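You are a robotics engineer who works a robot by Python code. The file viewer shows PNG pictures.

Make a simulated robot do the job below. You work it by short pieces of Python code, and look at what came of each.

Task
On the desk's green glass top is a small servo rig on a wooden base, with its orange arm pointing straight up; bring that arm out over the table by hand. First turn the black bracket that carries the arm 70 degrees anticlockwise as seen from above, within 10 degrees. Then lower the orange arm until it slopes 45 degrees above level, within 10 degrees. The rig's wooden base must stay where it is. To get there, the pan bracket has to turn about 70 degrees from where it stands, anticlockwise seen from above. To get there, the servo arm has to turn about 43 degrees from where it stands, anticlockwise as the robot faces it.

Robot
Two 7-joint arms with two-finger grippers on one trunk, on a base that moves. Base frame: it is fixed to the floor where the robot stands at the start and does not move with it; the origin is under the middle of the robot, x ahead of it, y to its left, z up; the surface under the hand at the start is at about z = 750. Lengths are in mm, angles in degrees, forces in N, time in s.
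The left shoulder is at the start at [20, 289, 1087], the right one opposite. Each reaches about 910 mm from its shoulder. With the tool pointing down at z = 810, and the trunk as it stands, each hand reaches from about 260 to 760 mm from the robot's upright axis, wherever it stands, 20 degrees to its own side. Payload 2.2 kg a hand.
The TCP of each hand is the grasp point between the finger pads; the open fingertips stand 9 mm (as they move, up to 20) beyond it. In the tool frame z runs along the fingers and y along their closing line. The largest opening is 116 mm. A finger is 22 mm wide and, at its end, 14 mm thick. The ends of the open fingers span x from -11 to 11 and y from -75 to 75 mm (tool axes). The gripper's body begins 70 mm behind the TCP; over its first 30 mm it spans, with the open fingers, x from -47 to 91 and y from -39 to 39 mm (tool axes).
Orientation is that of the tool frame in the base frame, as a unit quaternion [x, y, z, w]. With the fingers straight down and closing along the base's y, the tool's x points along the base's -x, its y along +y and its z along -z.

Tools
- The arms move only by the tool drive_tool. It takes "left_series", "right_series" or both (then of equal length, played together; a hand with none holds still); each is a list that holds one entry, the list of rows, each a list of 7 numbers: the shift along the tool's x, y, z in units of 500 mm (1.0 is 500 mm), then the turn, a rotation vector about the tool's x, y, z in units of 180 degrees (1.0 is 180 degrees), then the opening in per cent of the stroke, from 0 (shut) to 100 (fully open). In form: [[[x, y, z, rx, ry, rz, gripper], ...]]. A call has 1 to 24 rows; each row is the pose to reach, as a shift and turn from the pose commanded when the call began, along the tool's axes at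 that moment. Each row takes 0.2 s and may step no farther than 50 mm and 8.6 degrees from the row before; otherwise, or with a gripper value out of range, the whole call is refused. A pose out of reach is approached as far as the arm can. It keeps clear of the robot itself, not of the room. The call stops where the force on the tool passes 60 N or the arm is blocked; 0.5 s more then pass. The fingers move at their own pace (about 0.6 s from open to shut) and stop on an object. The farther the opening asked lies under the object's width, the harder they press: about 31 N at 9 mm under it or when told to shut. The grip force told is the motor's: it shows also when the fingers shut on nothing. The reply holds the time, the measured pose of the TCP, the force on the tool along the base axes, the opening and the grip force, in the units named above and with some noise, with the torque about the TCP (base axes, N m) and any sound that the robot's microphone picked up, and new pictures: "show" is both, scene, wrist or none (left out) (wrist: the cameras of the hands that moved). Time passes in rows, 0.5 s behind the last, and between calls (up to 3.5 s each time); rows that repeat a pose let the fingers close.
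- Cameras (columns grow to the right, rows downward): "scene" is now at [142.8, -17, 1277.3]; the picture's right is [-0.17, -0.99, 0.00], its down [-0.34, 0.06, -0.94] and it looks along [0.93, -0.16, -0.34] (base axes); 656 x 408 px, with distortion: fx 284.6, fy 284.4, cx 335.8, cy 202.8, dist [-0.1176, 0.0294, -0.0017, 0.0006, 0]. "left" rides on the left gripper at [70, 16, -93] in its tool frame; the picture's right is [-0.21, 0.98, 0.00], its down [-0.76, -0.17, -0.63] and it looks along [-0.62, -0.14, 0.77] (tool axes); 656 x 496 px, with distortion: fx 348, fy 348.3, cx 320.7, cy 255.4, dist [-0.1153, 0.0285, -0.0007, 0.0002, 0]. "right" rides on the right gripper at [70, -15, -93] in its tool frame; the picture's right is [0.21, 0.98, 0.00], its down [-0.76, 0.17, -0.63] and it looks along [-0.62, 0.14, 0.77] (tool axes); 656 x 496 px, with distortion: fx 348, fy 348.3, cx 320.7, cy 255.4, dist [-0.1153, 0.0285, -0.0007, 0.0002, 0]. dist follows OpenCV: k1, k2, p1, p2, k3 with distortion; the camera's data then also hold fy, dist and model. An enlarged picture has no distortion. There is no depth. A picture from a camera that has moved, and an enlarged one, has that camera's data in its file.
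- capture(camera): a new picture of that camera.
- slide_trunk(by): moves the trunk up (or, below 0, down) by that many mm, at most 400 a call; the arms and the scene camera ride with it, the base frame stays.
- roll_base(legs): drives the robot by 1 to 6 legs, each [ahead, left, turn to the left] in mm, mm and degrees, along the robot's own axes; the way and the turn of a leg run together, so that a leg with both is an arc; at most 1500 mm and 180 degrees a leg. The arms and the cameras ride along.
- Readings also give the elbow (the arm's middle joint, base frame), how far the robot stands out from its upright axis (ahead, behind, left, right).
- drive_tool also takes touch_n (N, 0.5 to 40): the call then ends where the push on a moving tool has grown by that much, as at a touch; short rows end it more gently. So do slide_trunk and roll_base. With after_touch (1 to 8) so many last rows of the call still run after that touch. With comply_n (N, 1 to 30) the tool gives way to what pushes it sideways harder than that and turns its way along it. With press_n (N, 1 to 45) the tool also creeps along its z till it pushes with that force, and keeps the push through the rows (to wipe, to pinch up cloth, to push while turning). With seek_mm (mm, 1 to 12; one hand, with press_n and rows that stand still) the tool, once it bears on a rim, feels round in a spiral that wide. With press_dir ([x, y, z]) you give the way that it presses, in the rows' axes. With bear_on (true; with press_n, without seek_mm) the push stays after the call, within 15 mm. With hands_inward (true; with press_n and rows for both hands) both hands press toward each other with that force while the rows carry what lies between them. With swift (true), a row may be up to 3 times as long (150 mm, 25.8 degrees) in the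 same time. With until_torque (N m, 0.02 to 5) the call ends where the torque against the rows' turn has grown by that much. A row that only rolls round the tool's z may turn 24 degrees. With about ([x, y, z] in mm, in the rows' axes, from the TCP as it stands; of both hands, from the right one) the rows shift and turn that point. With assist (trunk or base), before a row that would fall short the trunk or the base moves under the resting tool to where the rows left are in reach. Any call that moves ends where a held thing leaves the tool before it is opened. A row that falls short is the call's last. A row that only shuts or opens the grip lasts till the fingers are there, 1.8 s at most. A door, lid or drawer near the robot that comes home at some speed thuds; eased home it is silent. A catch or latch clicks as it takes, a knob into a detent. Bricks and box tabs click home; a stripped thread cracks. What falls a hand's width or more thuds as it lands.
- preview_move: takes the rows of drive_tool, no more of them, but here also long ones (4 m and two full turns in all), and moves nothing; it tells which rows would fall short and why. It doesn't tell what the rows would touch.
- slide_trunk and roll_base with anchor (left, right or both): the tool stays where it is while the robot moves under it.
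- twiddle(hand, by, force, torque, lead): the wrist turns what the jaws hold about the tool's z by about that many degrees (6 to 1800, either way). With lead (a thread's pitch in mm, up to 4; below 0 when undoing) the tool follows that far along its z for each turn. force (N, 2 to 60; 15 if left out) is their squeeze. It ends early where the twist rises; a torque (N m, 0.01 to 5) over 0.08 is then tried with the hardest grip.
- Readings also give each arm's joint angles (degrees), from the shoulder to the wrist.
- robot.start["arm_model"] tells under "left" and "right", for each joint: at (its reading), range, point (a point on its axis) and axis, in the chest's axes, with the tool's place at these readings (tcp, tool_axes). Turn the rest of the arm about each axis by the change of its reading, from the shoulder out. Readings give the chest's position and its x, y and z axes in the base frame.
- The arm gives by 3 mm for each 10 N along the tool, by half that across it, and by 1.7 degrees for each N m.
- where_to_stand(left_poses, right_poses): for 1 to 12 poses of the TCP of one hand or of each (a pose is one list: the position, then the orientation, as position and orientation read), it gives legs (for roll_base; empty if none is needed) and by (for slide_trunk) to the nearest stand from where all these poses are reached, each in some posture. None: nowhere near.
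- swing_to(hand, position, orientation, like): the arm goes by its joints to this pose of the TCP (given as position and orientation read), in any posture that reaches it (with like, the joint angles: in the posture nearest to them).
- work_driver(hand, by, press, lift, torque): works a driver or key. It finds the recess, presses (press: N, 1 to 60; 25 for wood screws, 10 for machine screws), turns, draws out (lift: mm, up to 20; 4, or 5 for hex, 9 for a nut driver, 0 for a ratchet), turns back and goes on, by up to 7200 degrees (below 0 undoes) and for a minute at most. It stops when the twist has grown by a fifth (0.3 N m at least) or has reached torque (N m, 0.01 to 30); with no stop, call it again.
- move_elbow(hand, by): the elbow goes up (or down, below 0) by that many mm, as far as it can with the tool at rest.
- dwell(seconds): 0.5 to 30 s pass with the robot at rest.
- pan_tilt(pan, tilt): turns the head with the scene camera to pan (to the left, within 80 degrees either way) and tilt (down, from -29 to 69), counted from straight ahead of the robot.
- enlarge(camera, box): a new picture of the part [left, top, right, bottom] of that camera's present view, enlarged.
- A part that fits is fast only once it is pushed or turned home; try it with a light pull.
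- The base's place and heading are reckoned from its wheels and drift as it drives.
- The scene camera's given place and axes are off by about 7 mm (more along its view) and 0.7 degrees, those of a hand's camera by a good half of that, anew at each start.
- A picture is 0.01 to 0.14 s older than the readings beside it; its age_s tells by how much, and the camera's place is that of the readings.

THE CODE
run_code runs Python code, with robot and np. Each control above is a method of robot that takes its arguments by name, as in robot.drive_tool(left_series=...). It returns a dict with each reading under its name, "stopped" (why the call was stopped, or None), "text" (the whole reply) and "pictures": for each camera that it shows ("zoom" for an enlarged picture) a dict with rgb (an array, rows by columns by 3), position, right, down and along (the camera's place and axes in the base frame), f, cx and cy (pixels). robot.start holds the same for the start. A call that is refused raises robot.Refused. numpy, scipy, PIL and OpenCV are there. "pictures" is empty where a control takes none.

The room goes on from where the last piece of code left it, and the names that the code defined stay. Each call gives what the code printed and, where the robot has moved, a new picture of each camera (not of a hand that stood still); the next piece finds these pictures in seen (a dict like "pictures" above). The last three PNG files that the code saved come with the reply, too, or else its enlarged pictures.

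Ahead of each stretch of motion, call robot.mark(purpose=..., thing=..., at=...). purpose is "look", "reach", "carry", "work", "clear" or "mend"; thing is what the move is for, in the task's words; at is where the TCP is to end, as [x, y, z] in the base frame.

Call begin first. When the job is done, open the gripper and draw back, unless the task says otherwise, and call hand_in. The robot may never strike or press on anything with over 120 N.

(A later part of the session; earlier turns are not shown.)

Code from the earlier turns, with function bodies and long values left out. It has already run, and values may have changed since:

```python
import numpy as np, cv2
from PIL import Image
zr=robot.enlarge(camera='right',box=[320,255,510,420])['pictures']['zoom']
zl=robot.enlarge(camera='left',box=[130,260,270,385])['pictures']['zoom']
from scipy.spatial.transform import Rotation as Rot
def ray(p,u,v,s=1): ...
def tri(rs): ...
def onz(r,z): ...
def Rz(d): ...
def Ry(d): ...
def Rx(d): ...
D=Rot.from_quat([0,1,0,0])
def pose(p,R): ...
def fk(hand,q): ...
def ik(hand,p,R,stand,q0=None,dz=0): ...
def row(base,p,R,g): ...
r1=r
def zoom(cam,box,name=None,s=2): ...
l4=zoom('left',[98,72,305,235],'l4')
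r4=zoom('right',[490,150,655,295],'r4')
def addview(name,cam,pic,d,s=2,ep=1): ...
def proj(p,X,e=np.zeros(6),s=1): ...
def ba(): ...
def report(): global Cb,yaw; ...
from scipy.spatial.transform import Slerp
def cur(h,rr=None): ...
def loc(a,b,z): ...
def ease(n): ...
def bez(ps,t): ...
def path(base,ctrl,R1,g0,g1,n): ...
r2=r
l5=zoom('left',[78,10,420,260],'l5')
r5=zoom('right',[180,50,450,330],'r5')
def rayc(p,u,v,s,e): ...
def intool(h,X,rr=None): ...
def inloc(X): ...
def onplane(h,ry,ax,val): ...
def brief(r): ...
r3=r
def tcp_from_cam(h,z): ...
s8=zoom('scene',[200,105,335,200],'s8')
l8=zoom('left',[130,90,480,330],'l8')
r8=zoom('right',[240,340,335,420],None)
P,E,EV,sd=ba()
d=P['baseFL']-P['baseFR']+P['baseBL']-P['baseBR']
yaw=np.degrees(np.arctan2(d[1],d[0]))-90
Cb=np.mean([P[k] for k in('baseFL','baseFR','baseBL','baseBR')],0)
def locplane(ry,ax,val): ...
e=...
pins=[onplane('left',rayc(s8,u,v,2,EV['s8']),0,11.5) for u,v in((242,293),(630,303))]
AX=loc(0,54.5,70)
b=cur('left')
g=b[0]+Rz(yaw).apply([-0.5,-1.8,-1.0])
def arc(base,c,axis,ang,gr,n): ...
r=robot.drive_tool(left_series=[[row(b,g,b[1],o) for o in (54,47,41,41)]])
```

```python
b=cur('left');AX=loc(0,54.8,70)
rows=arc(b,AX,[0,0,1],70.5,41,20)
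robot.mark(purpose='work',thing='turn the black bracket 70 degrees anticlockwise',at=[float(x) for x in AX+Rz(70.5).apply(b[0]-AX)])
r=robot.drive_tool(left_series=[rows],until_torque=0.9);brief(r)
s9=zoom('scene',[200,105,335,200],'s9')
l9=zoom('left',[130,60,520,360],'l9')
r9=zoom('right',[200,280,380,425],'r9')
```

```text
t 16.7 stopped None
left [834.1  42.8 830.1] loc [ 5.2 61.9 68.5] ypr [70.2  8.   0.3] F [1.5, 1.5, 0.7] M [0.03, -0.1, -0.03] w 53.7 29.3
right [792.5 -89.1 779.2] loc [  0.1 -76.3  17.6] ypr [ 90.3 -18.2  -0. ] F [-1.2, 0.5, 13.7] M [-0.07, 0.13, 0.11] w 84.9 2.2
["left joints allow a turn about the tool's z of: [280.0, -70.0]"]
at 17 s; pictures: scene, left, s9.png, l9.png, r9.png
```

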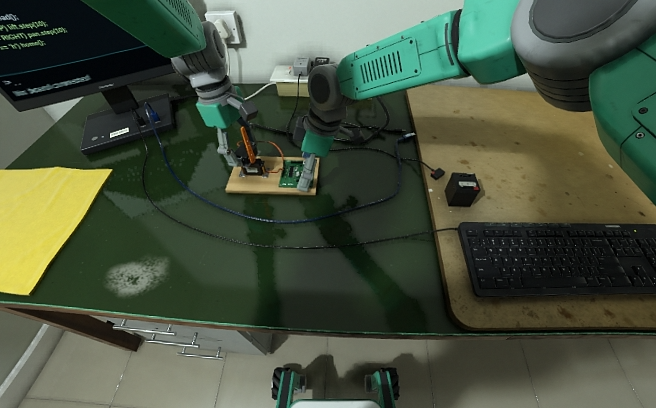

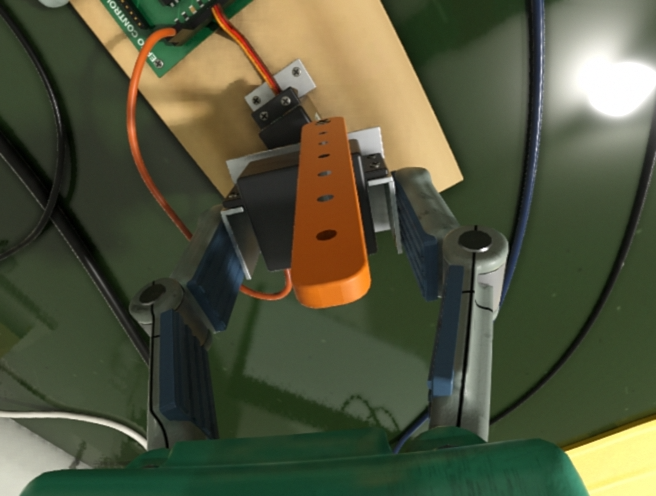

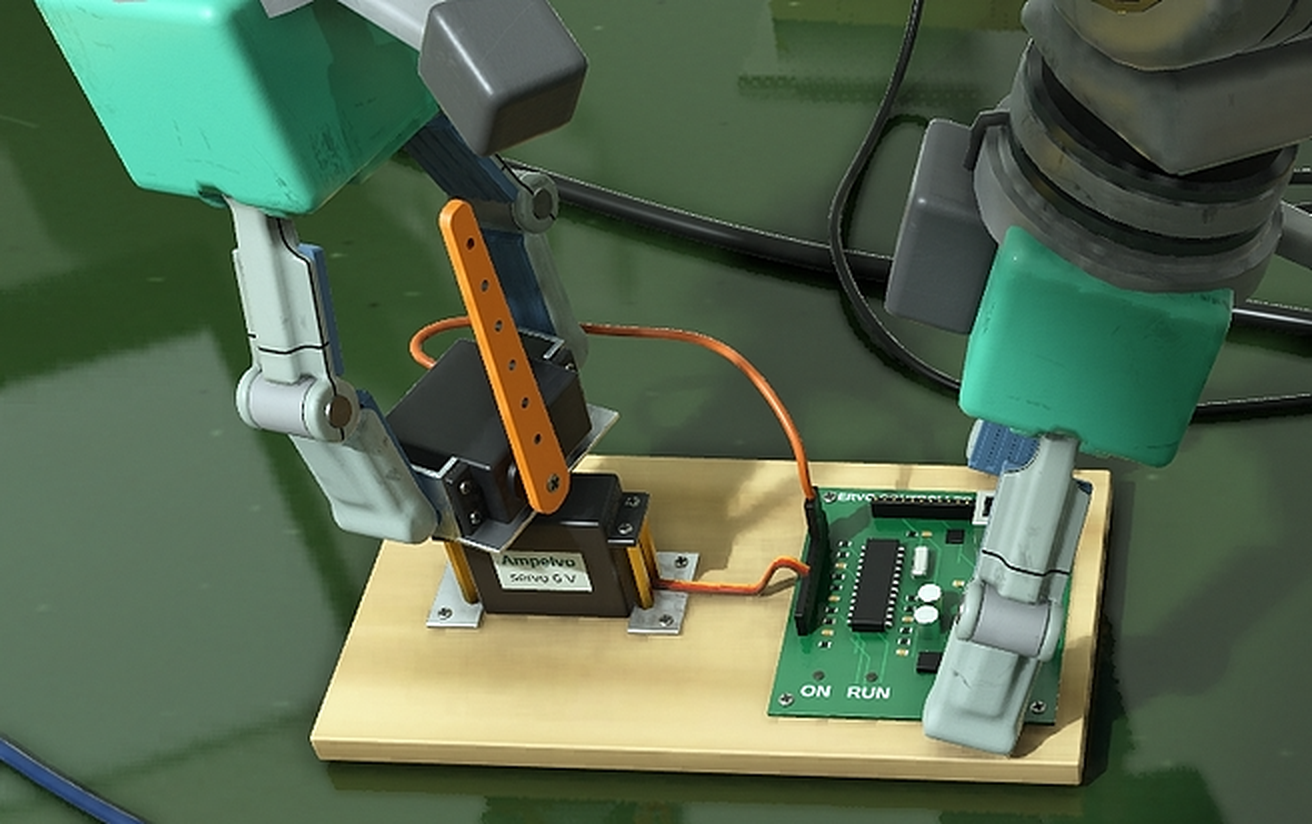

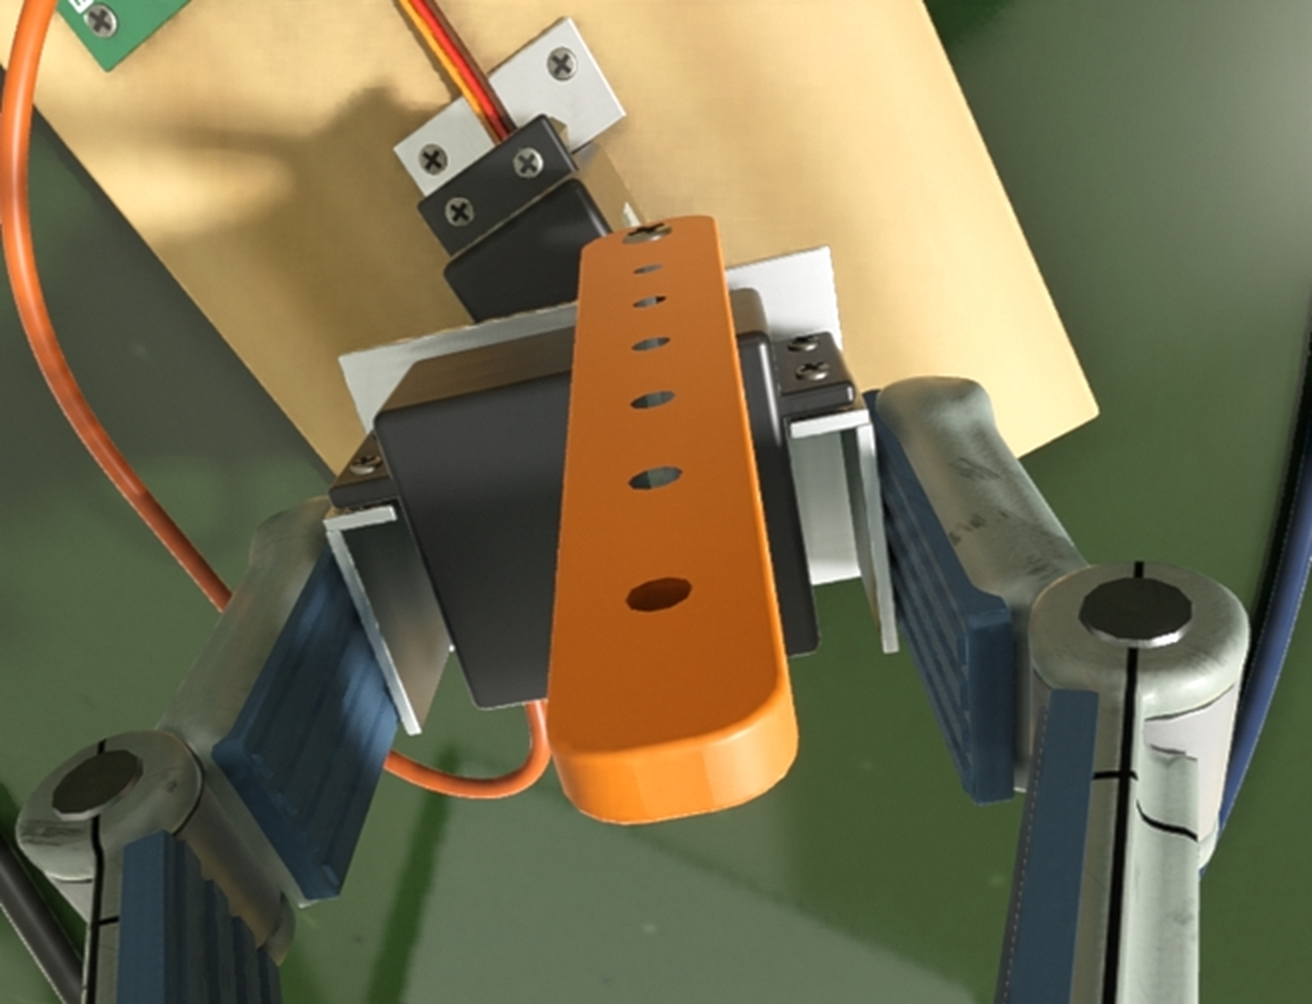

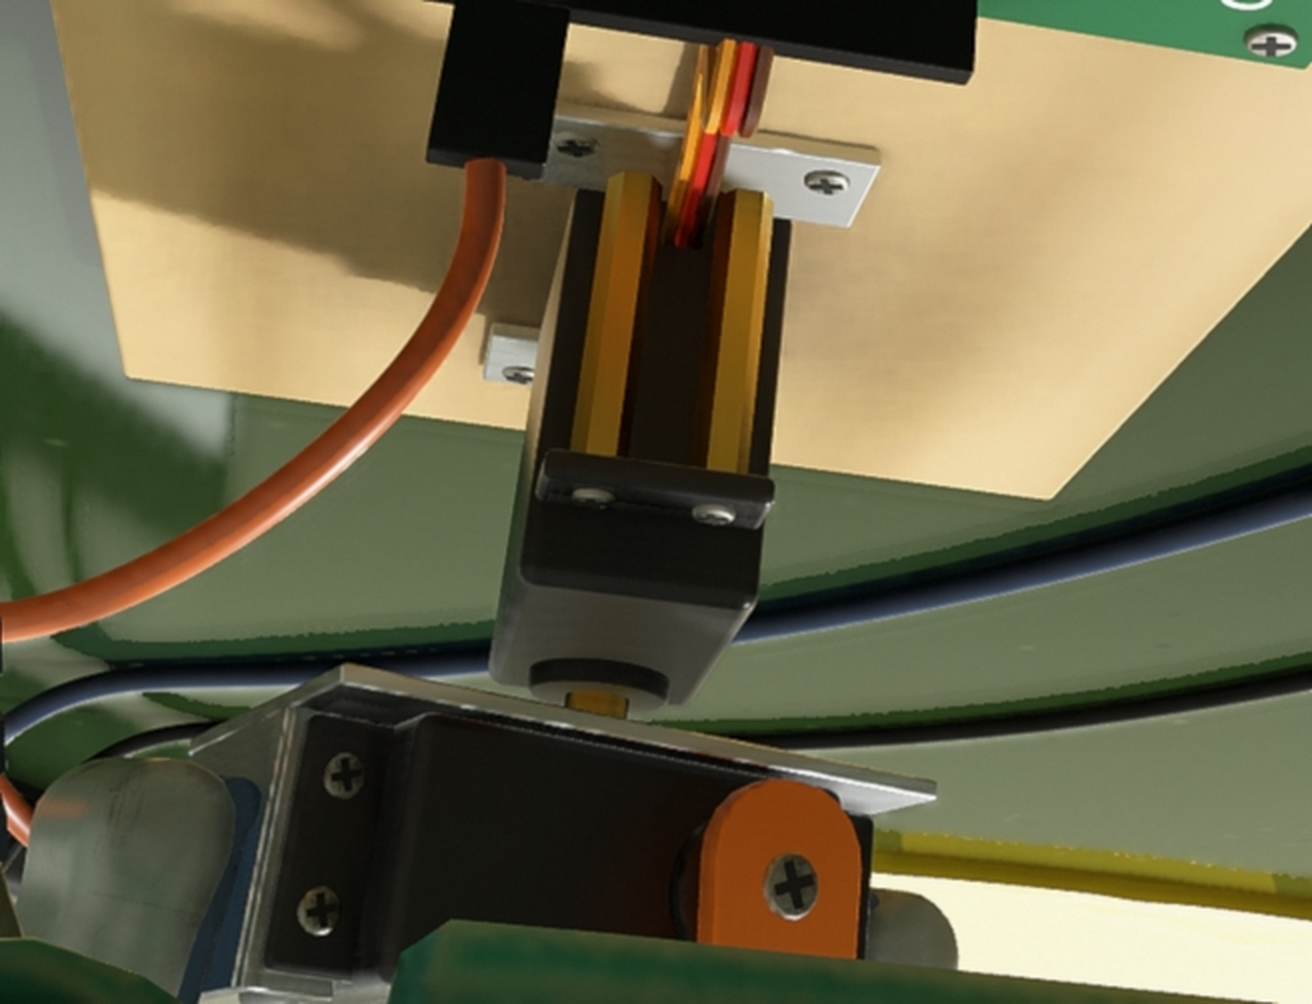

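```python
r4_=r
addview('s9','scene',s9,dict(hubB=(553,484),h1B=(537.5,439),h3B=(512,365),h5B=(484,286),h6B=(470,244),plateFRB=(618,412),plateFLB=(499,548),scrFL=(445,612),scrFR=(666,620),scrBR=(681,561),pcbscr=(831,497),pFL=(786,699),pFR=(1038,707)))
addview('l9','left',l9,dict(hubB=(647,232),h1B=(648,269),h3B=(651,344),h5B=(655,477),h6B=(659,594),plateFRB=(338,357),plateFLB=(828,246),scrFR=(562,64),scrBR=(432,159),pcbscr=(100,20),tabFR=(528,163),tabBR=(459,212)))
addview('r9','right',r9,dict(hubB=(792,885),plateFRB=(344,683),plateFLB=(936,797),scrFR=(826,185),scrBR=(575,147),scrBL=(520,376),tabFR=(712,517),tabBR=(593,499),pFL=(1271,45)))
P,E,EV,sd=ba()
d=P['baseFL']-P['baseFR']+P['baseBL']-P['baseBR'];yaw=np.degrees(np.arctan2(d[1],d[0]))-90
Cb=np.mean([P[k] for k in('baseFL','baseFR','baseBL','baseBR')],0);print(Cb,yaw)
az=lambda d:np.degrees(np.arctan2(d[1],d[0]))
y0=az(P['plateFL']-P['plateFR'])-90;y1=az(P['plateFLB']-P['plateFRB'])-90;print('pan',y0,y1,y1-y0)
aB=Rz(y1).apply([1,0,0]);bB=Rz(y1).apply([0,1,0])
dv=P['h6B']-P['h1B'];lean=np.degrees(np.arctan2(dv@bB,dv[2]));print('lean',lean,dv@aB,inloc(P['hubB']))
HUB=P['hubB']+2.3*aB
u=np.sin(np.radians(lean))*bB+np.cos(np.radians(lean))*np.array([0,0,1])
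gA=HUB+78*u;RA=Rz(y1)*Rx(-lean)*Ry(8)*D
b=cur('left');sl=Slerp([0,1],Rot.concatenate([b[1],RA]))
ts=ease(8);os_=[60,60,60,56,46,38,32,30]
rows=[row(b,b[0],b[1],60)]*2+[row(b,bez([b[0],b[0]+[0,0,55],gA],t),sl(t),o) for t,o in zip(ts,os_)]
for t in ts:
    p=bez([b[0],b[0]+[0,0,55],gA],t);print(Rz(-y1).apply(p-b[0]),sl(t).inv().apply(HUB+84*u-p))
ext=[]
for ang in (15,30,43):
    Q=Rot.from_rotvec(-aB*np.radians(ang));ext.append(row(b,HUB+Q.apply(gA-HUB),Q*RA,5))
ext.append(row(b,HUB+Q.apply(170*u),Q*RA,40))
pv=robot.preview_move(left_series=[rows+ext])['text'];print(pv)
if 'every row' in pv and abs(y1-y0-70)<4:
    robot.mark(purpose='reach',thing='the orange arm',at=[float(x) for x in gA])
    r=robot.drive_tool(left_series=[rows]);brief(r);print('err',Rz(-y1).apply(cur('left')[0]-gA))
    s10=zoom('scene',[195,85,335,200],'s10');l10=zoom('left',[200,120,460,340],'l10')
```

```text
rms 0.6128224583970016 prior 41.1455705100579
cams [[-0.44 -8.6   6.66  0.47  0.04  0.21]
 [ 2.31 -0.12  4.08 -0.13 -0.24  0.02]
 [-1.56  0.58  5.47  0.12  0.13  0.01]] odo [ 1.5  1.1 -0. ]
out l0 baseFL [-3.8 -0.4]
out l8 sideR_back_top [ 2.9 -1. ]
[812.4 -14.7 760.7] -15.303969314633747
pan -15.270453240104843 55.11007110131584 70.38052434142068
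lean 1.838886005411336 0.15062354912467718 [-15.6  31.4  55.9]
[-0.   0.   4.1] [ 41.9  12.9 -61.1]
[-0.7  0.3 15.1] [ 39.7  12.4 -50.4]
[-3.1  1.2 29.6] [ 35.3  11.3 -36.4]
[-8.2  3.2 43.6] [ 28.2   9.3 -23.3]
[-15.7   6.1  54.3] [ 19.3   6.5 -13.8]
[-24.    9.3  60.8] [10.2  3.4 -8.5]
[-30.5  11.8  63.7] [ 3.4  0.9 -6.4]
[-32.9  12.7  64.5] [ 0.8 -0.  -5.9]
every row is in reach
t 20.8 stopped None
left [803.6  22.1 894.5] loc [-18.2  33.1 133.8] ypr [70.1  8.3 -2.1] F [-0.1, -0.5, 0.0] M [0.01, 0.0, 0.01] w 32.6 0.0
right [792.3 -89.  779.2] loc [  0.3 -77.   18.5] ypr [ 90.1 -18.4  -0.2] F [-1.3, 1.1, 12.5] M [-0.04, 0.06, 0.07] w 84.6 2.0
["left joints allow a turn about the tool's z of: [290.0, -30.0]"]
err [-1.5  0.5 -0.1]
at 21 s; pictures: scene, left, s10.png, l10.png
```

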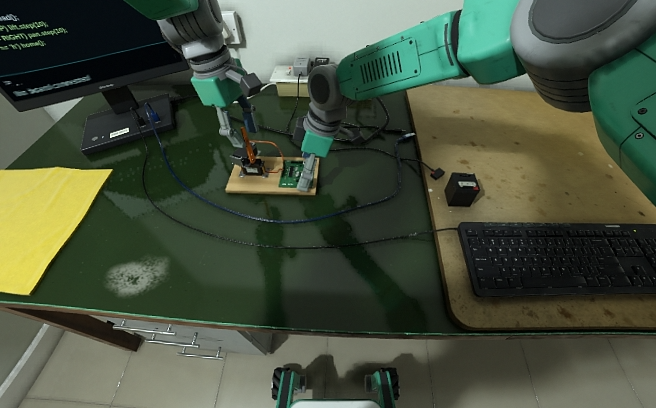

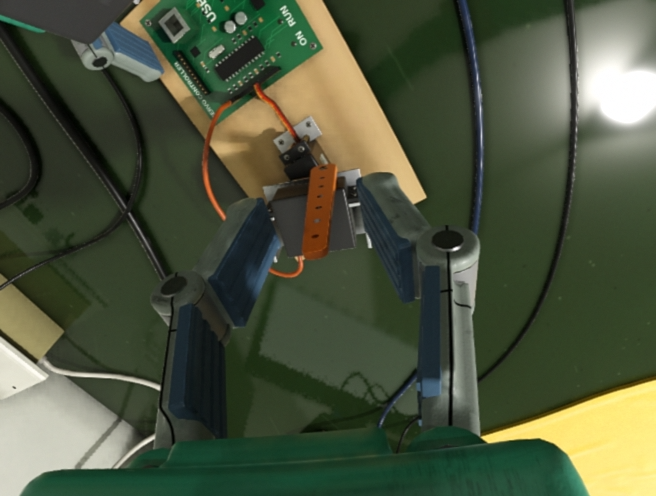

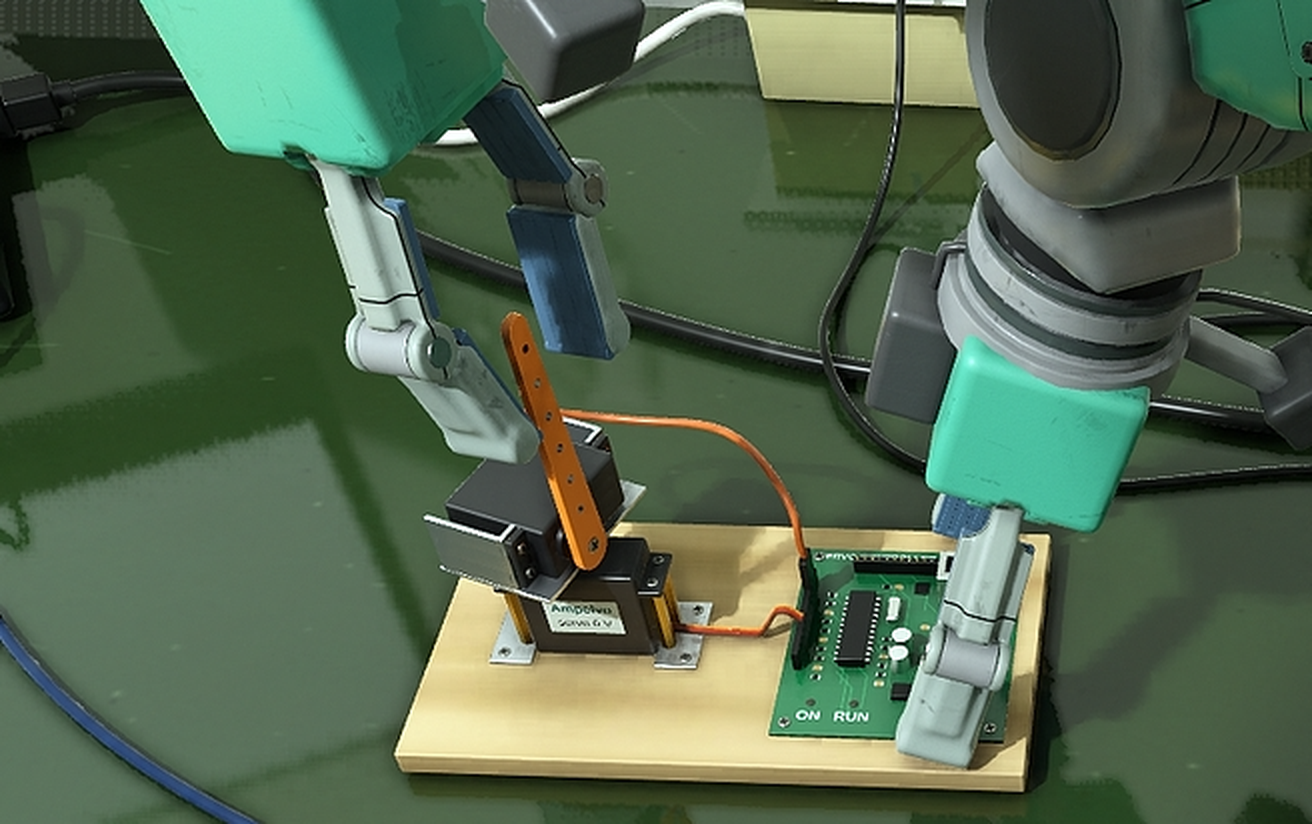

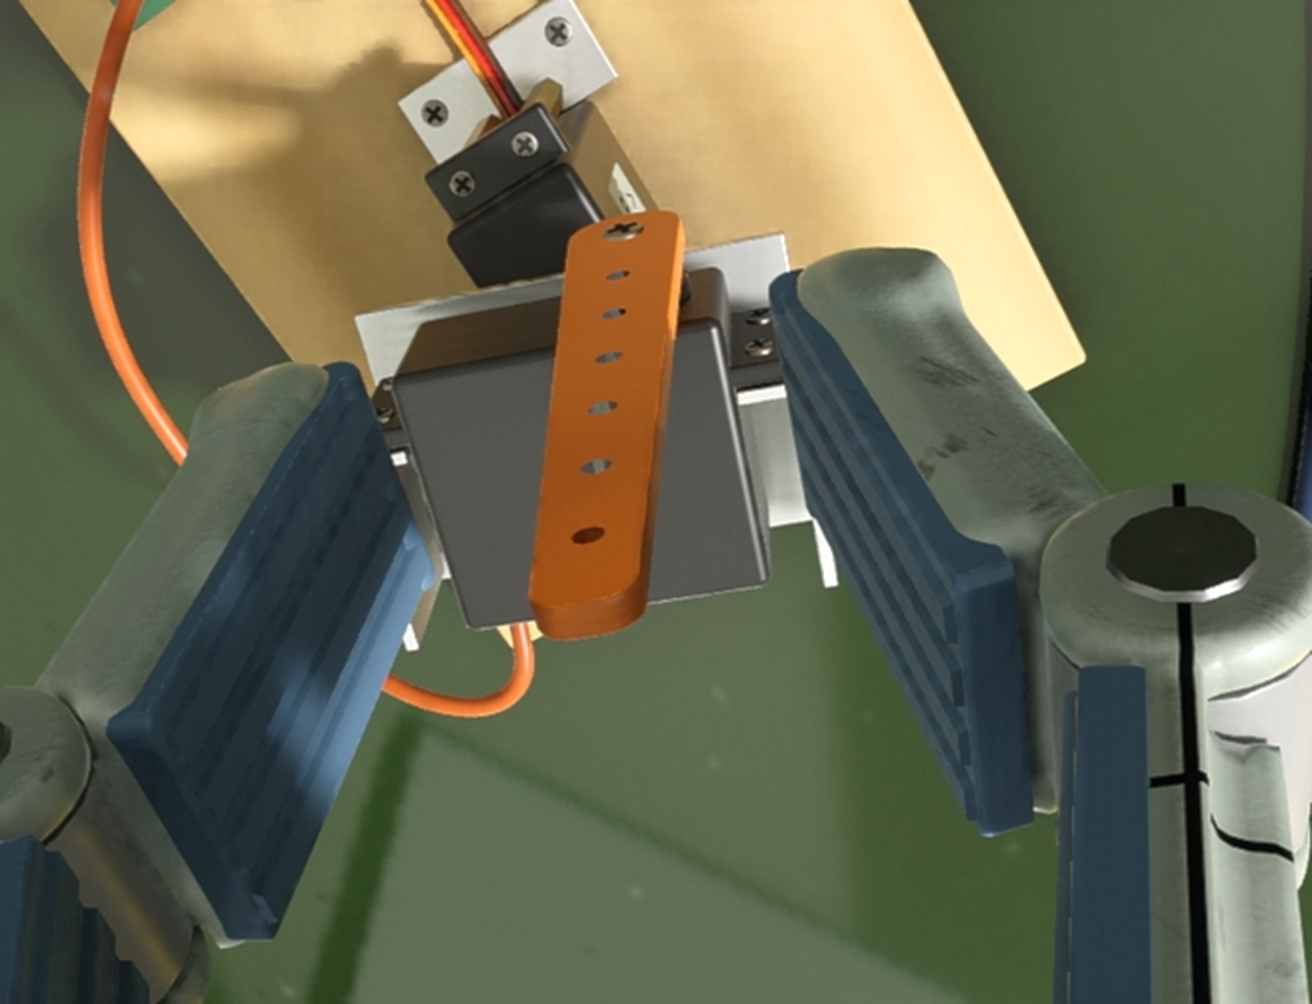

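```python
robot.mark(purpose='reach',thing='the orange arm',at=[float(x) for x in gA])
r=robot.drive_tool(left_series=[[[0,0,0,0,0,0,o] for o in (18,9,4,4)]]);brief(r)
```

```text
t 22.7 stopped None
left [804.9  22.3 893.6] loc [-16.9  33.7 132.9] ypr [70.3  8.1 -1.9] F [-1.1, 0.8, 0.0] M [0.02, -0.01, 0.02] w 8.8 19.3
right [792.4 -89.1 779.2] loc [  0.4 -77.1  18.5] ypr [ 90.  -18.4   0. ] F [-0.7, 0.4, 13.1] M [-0.07, 0.06, 0.07] w 84.6 2.5
["left joints allow a turn about the tool's z of: [290.0, -30.0]"]
at 23 s; pictures: scene, left
```

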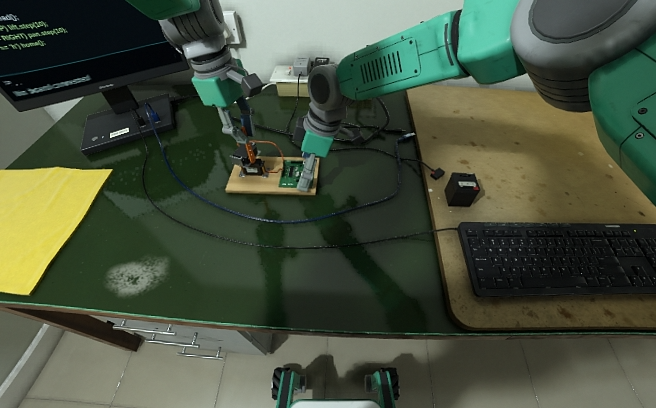

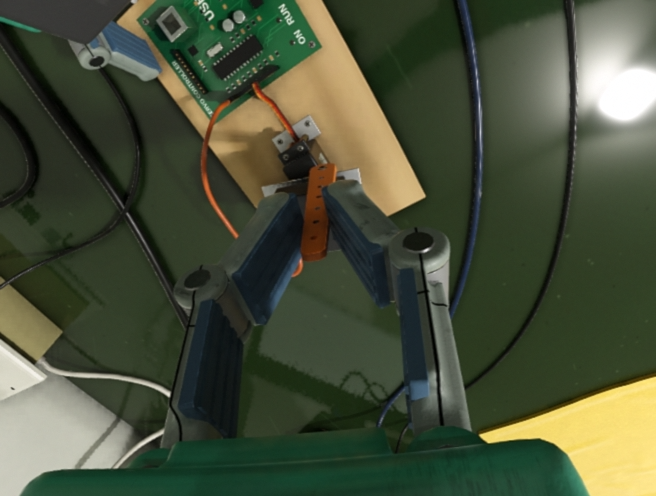

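```python
b=cur('left');ang=45-lean+0.3
rows=arc(b,HUB,-aB,ang,4,18)
pv=robot.preview_move(left_series=[rows])['text'];print(pv)
Q=Rot.from_rotvec(-aB*np.radians(ang));endA=HUB+Q.apply(b[0]-HUB)
if 'every row' in pv:
    robot.mark(purpose='work',thing='lower the orange arm to 45 degrees above level',at=[float(x) for x in endA])
    r=robot.drive_tool(left_series=[rows],until_torque=0.9);brief(r);print(endA)
    s11=zoom('scene',[175,105,335,215],'s11');l11=zoom('left',[200,90,460,310],'l11');r11=zoom('right',[225,310,385,435],'r11')
```

```text
every row is in reach
t 26.7 stopped None
left [760.3  52.2 871.8] loc [-67.9  50.7 111.1] ypr [ 64.8   5.5 -46. ] F [0.1, 0.2, 1.8] M [-0.01, -0.05, 0.01] w 8.8 19.4
right [792.3 -89.  779.2] loc [  0.3 -77.   18.5] ypr [ 90.  -18.3  -0.1] F [-1.1, -0.5, 12.3] M [-0.04, 0.1, 0.09] w 84.8 2.0
["left joints allow a turn about the tool's z of: [190.0, -210.0]"]
[761.9  52.3 871.1]
at 27 s; pictures: scene, left, s11.png, l11.png, r11.png
```

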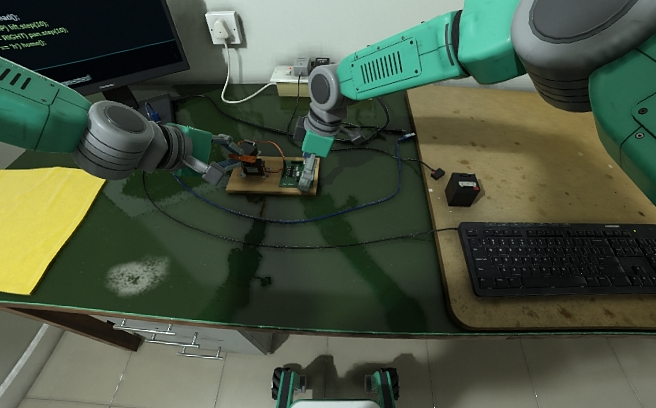

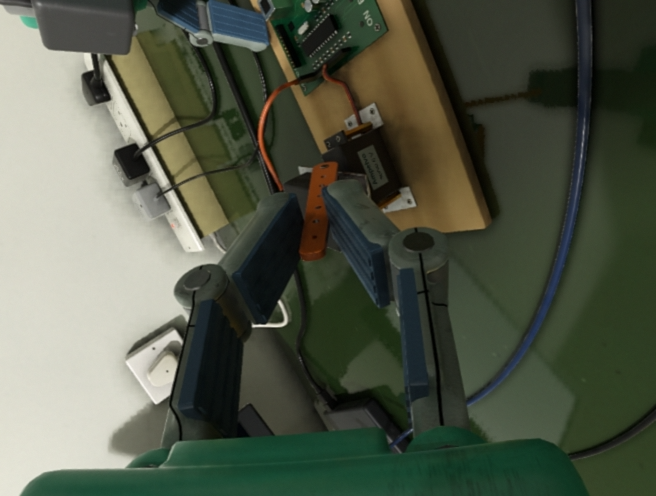

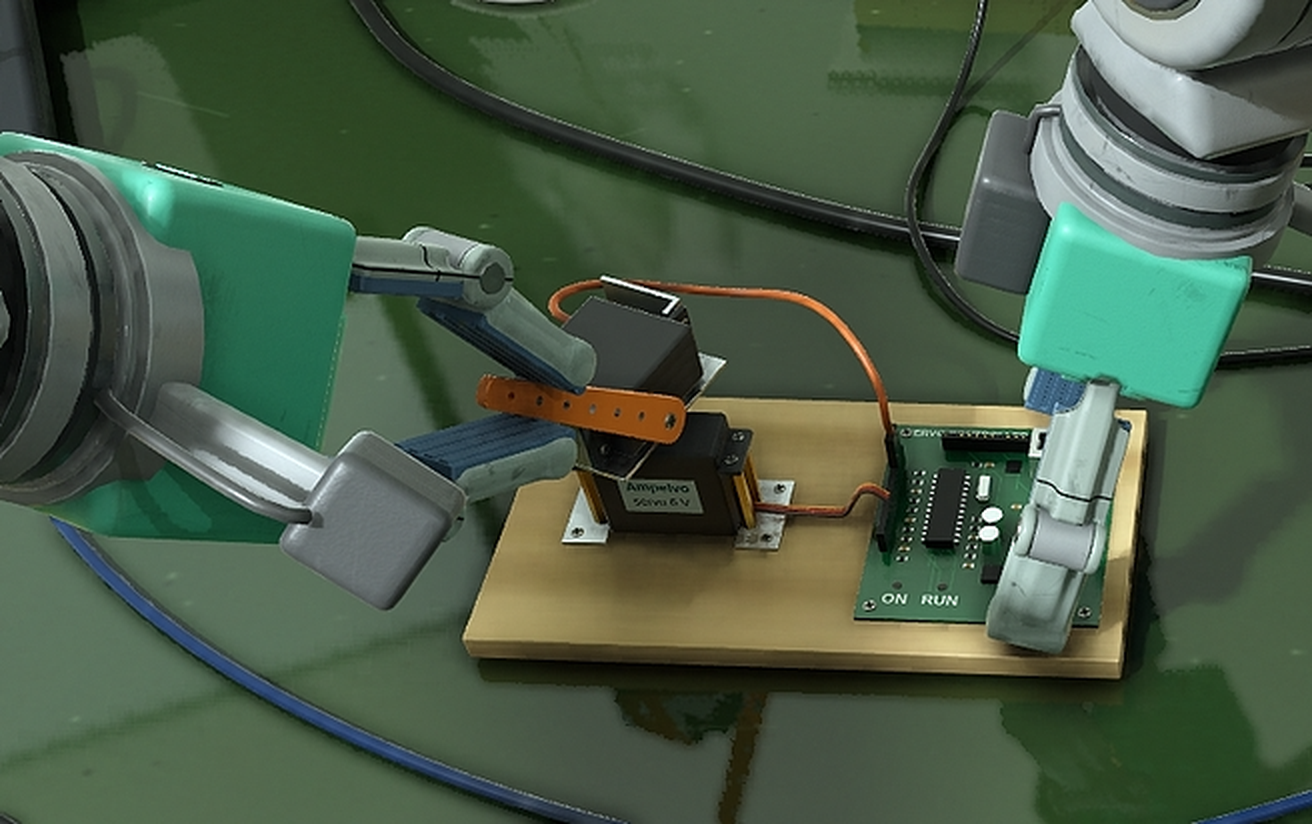

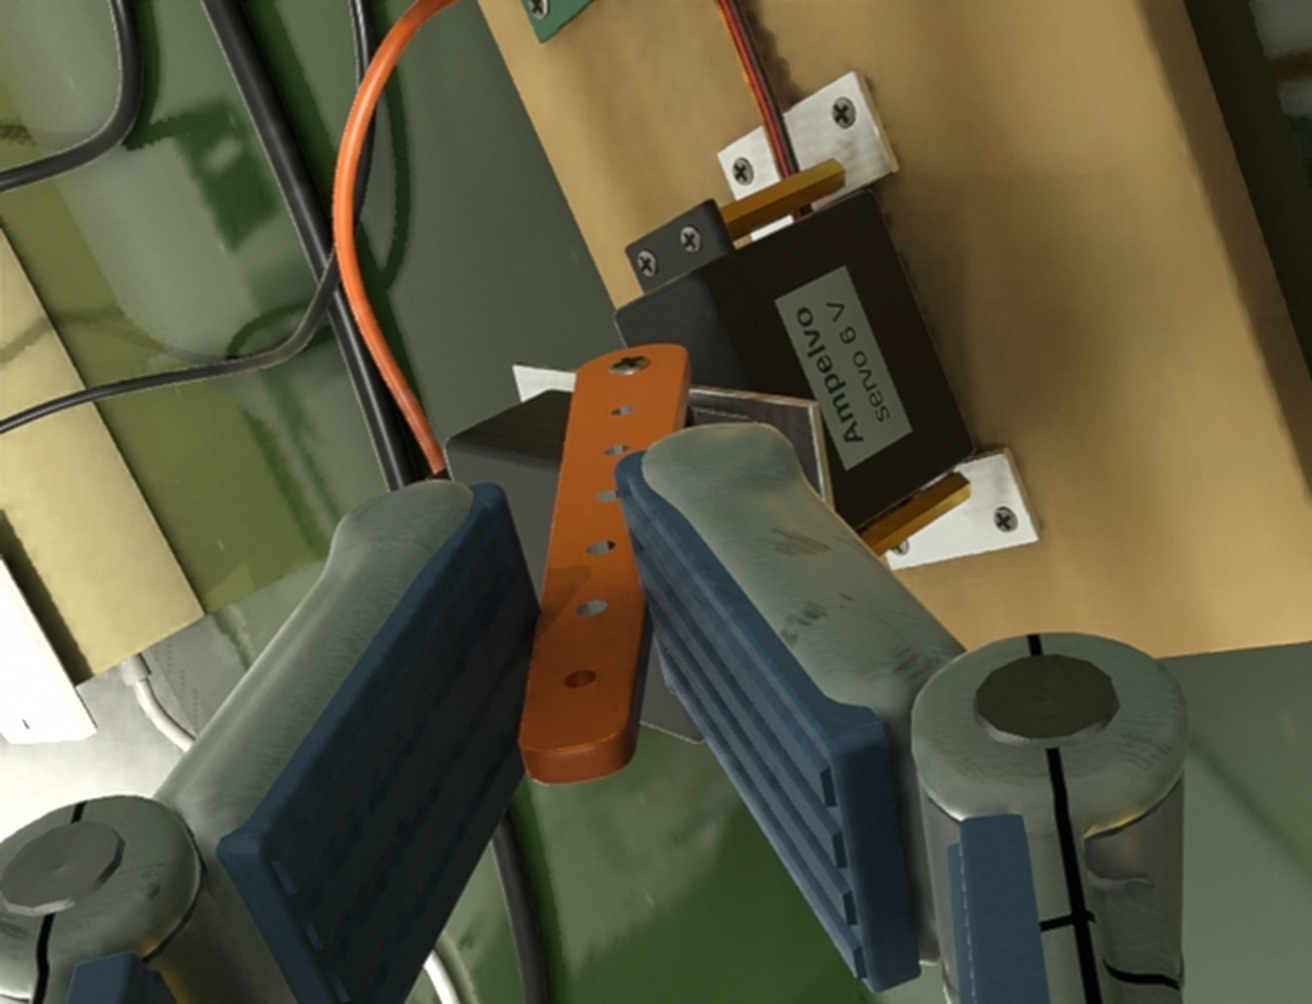

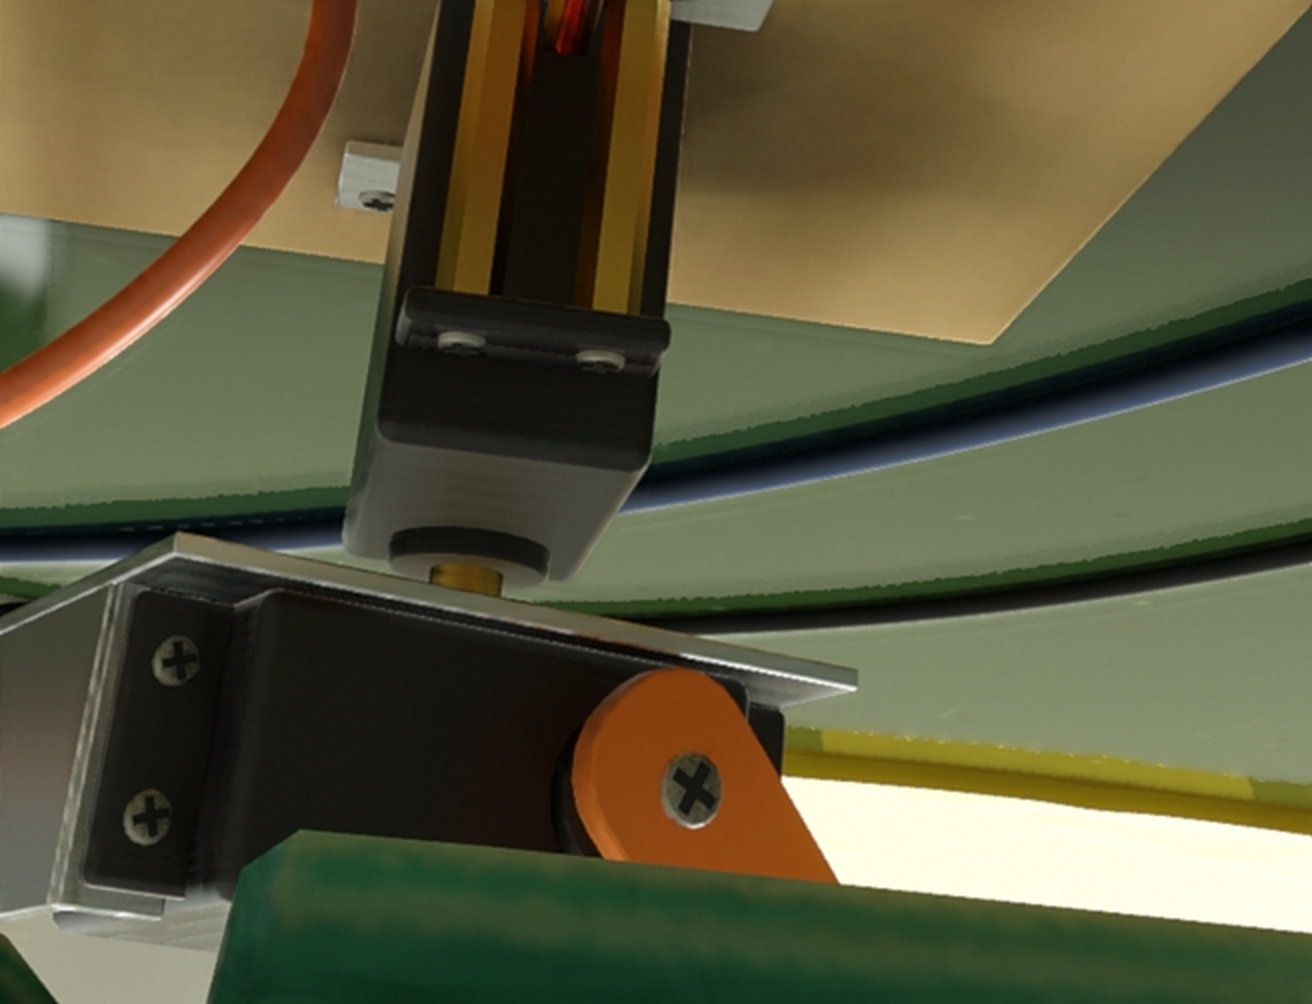

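```python
def T(*obs): return tri([rayc(p,u,v,2,E[c]) for p,c,u,v in obs])
h1=T((s11,'scene',641,415),(l11,'left',623,411));h6=T((s11,'scene',512,396),(l11,'left',580,679))
dv=h6[0]-h1[0];slope=np.degrees(np.arctan2(dv[2],np.hypot(*dv[:2])));pan=az(dv)-90-y0
print(h1,h6,np.linalg.norm(dv),'slope',slope,'pan',pan)
if abs(slope-45)<3 and abs(pan-70)<4:
    bl=cur('left');br=cur('right');ua=dv/np.linalg.norm(dv)
    eL=bl[0]+95*ua+[0,0,45];eR=br[0]+[0,0,135]+Rz(yaw).apply([-25,-65,0])
    ts=ease(9)
    lr=[row(bl,bl[0],bl[1],o) for o in (30,40)]+[row(bl,bez([bl[0],bl[0]+70*ua,eL],t),bl[1],40+60*t) for t in ts]
    rr=[row(br,br[0],br[1],73)]*2+[row(br,bez([br[0],br[0]+[0,0,80],eR],t),br[1],73+27*max(0,(t-.25)/.75)) for t in ts]
    pv=robot.preview_move(left_series=[lr],right_series=[rr])['text'];print(pv)
    if 'every row' in pv:
        robot.mark(purpose='clear',thing="the orange arm and the rig's wooden base",at=[float(x) for x in eL])
        r=robot.drive_tool(left_series=[lr],right_series=[rr]);brief(r)
        s12=zoom('scene',[215,120,330,202],'s12')
        for c,n in (('left','l12'),('right','r12')):
            pc=robot.capture(camera=c)['pictures'][c]
            uv=np.array([proj(pc,X,E[c]) for X in (h6[0],P['plateFRB'],P['plateFLB'],P['scrFR'],P['scrFL'])])
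            bx=[int(max(0,uv[:,0].min()-35)),int(max(0,uv[:,1].min()-35)),int(min(655,uv[:,0].max()+35)),int(min(495,uv[:,1].max()+35))]
            globals()[n]=zoom(c,bx,n)
```

```text
(array([795.9,  26.5, 828.5]), array([0.1, 0.1])) (array([761.2,  50.2, 871.6]), array([0.3, 0.3])) 60.1797632614715 slope 45.66986057392509 pan 70.9143683442118
every row is in reach
t 30.8 stopped None
left [707.9  90.2 984.2] loc [-128.4   73.6  223.5] ypr [ 64.7   6.1 -46.1] F [-0.2, 1.1, -0.6] M [0.04, 0.01, -0.03] w 113.0 0.2
right [ 751.6 -144.2  908. ] loc [ -24.4 -141.   147.3] ypr [ 89.7 -18.2   0. ] F [0.4, -0.2, -0.7] M [-0.02, -0.04, 0.0] w 112.7 0.0
["left joints allow a turn about the tool's z of: [260.0, -200.0]", "right joints allow a turn about the tool's z of: [160.0, -140.0]"]
at 31 s; pictures: scene, right, left, s12.png, l12.png, r12.png
```

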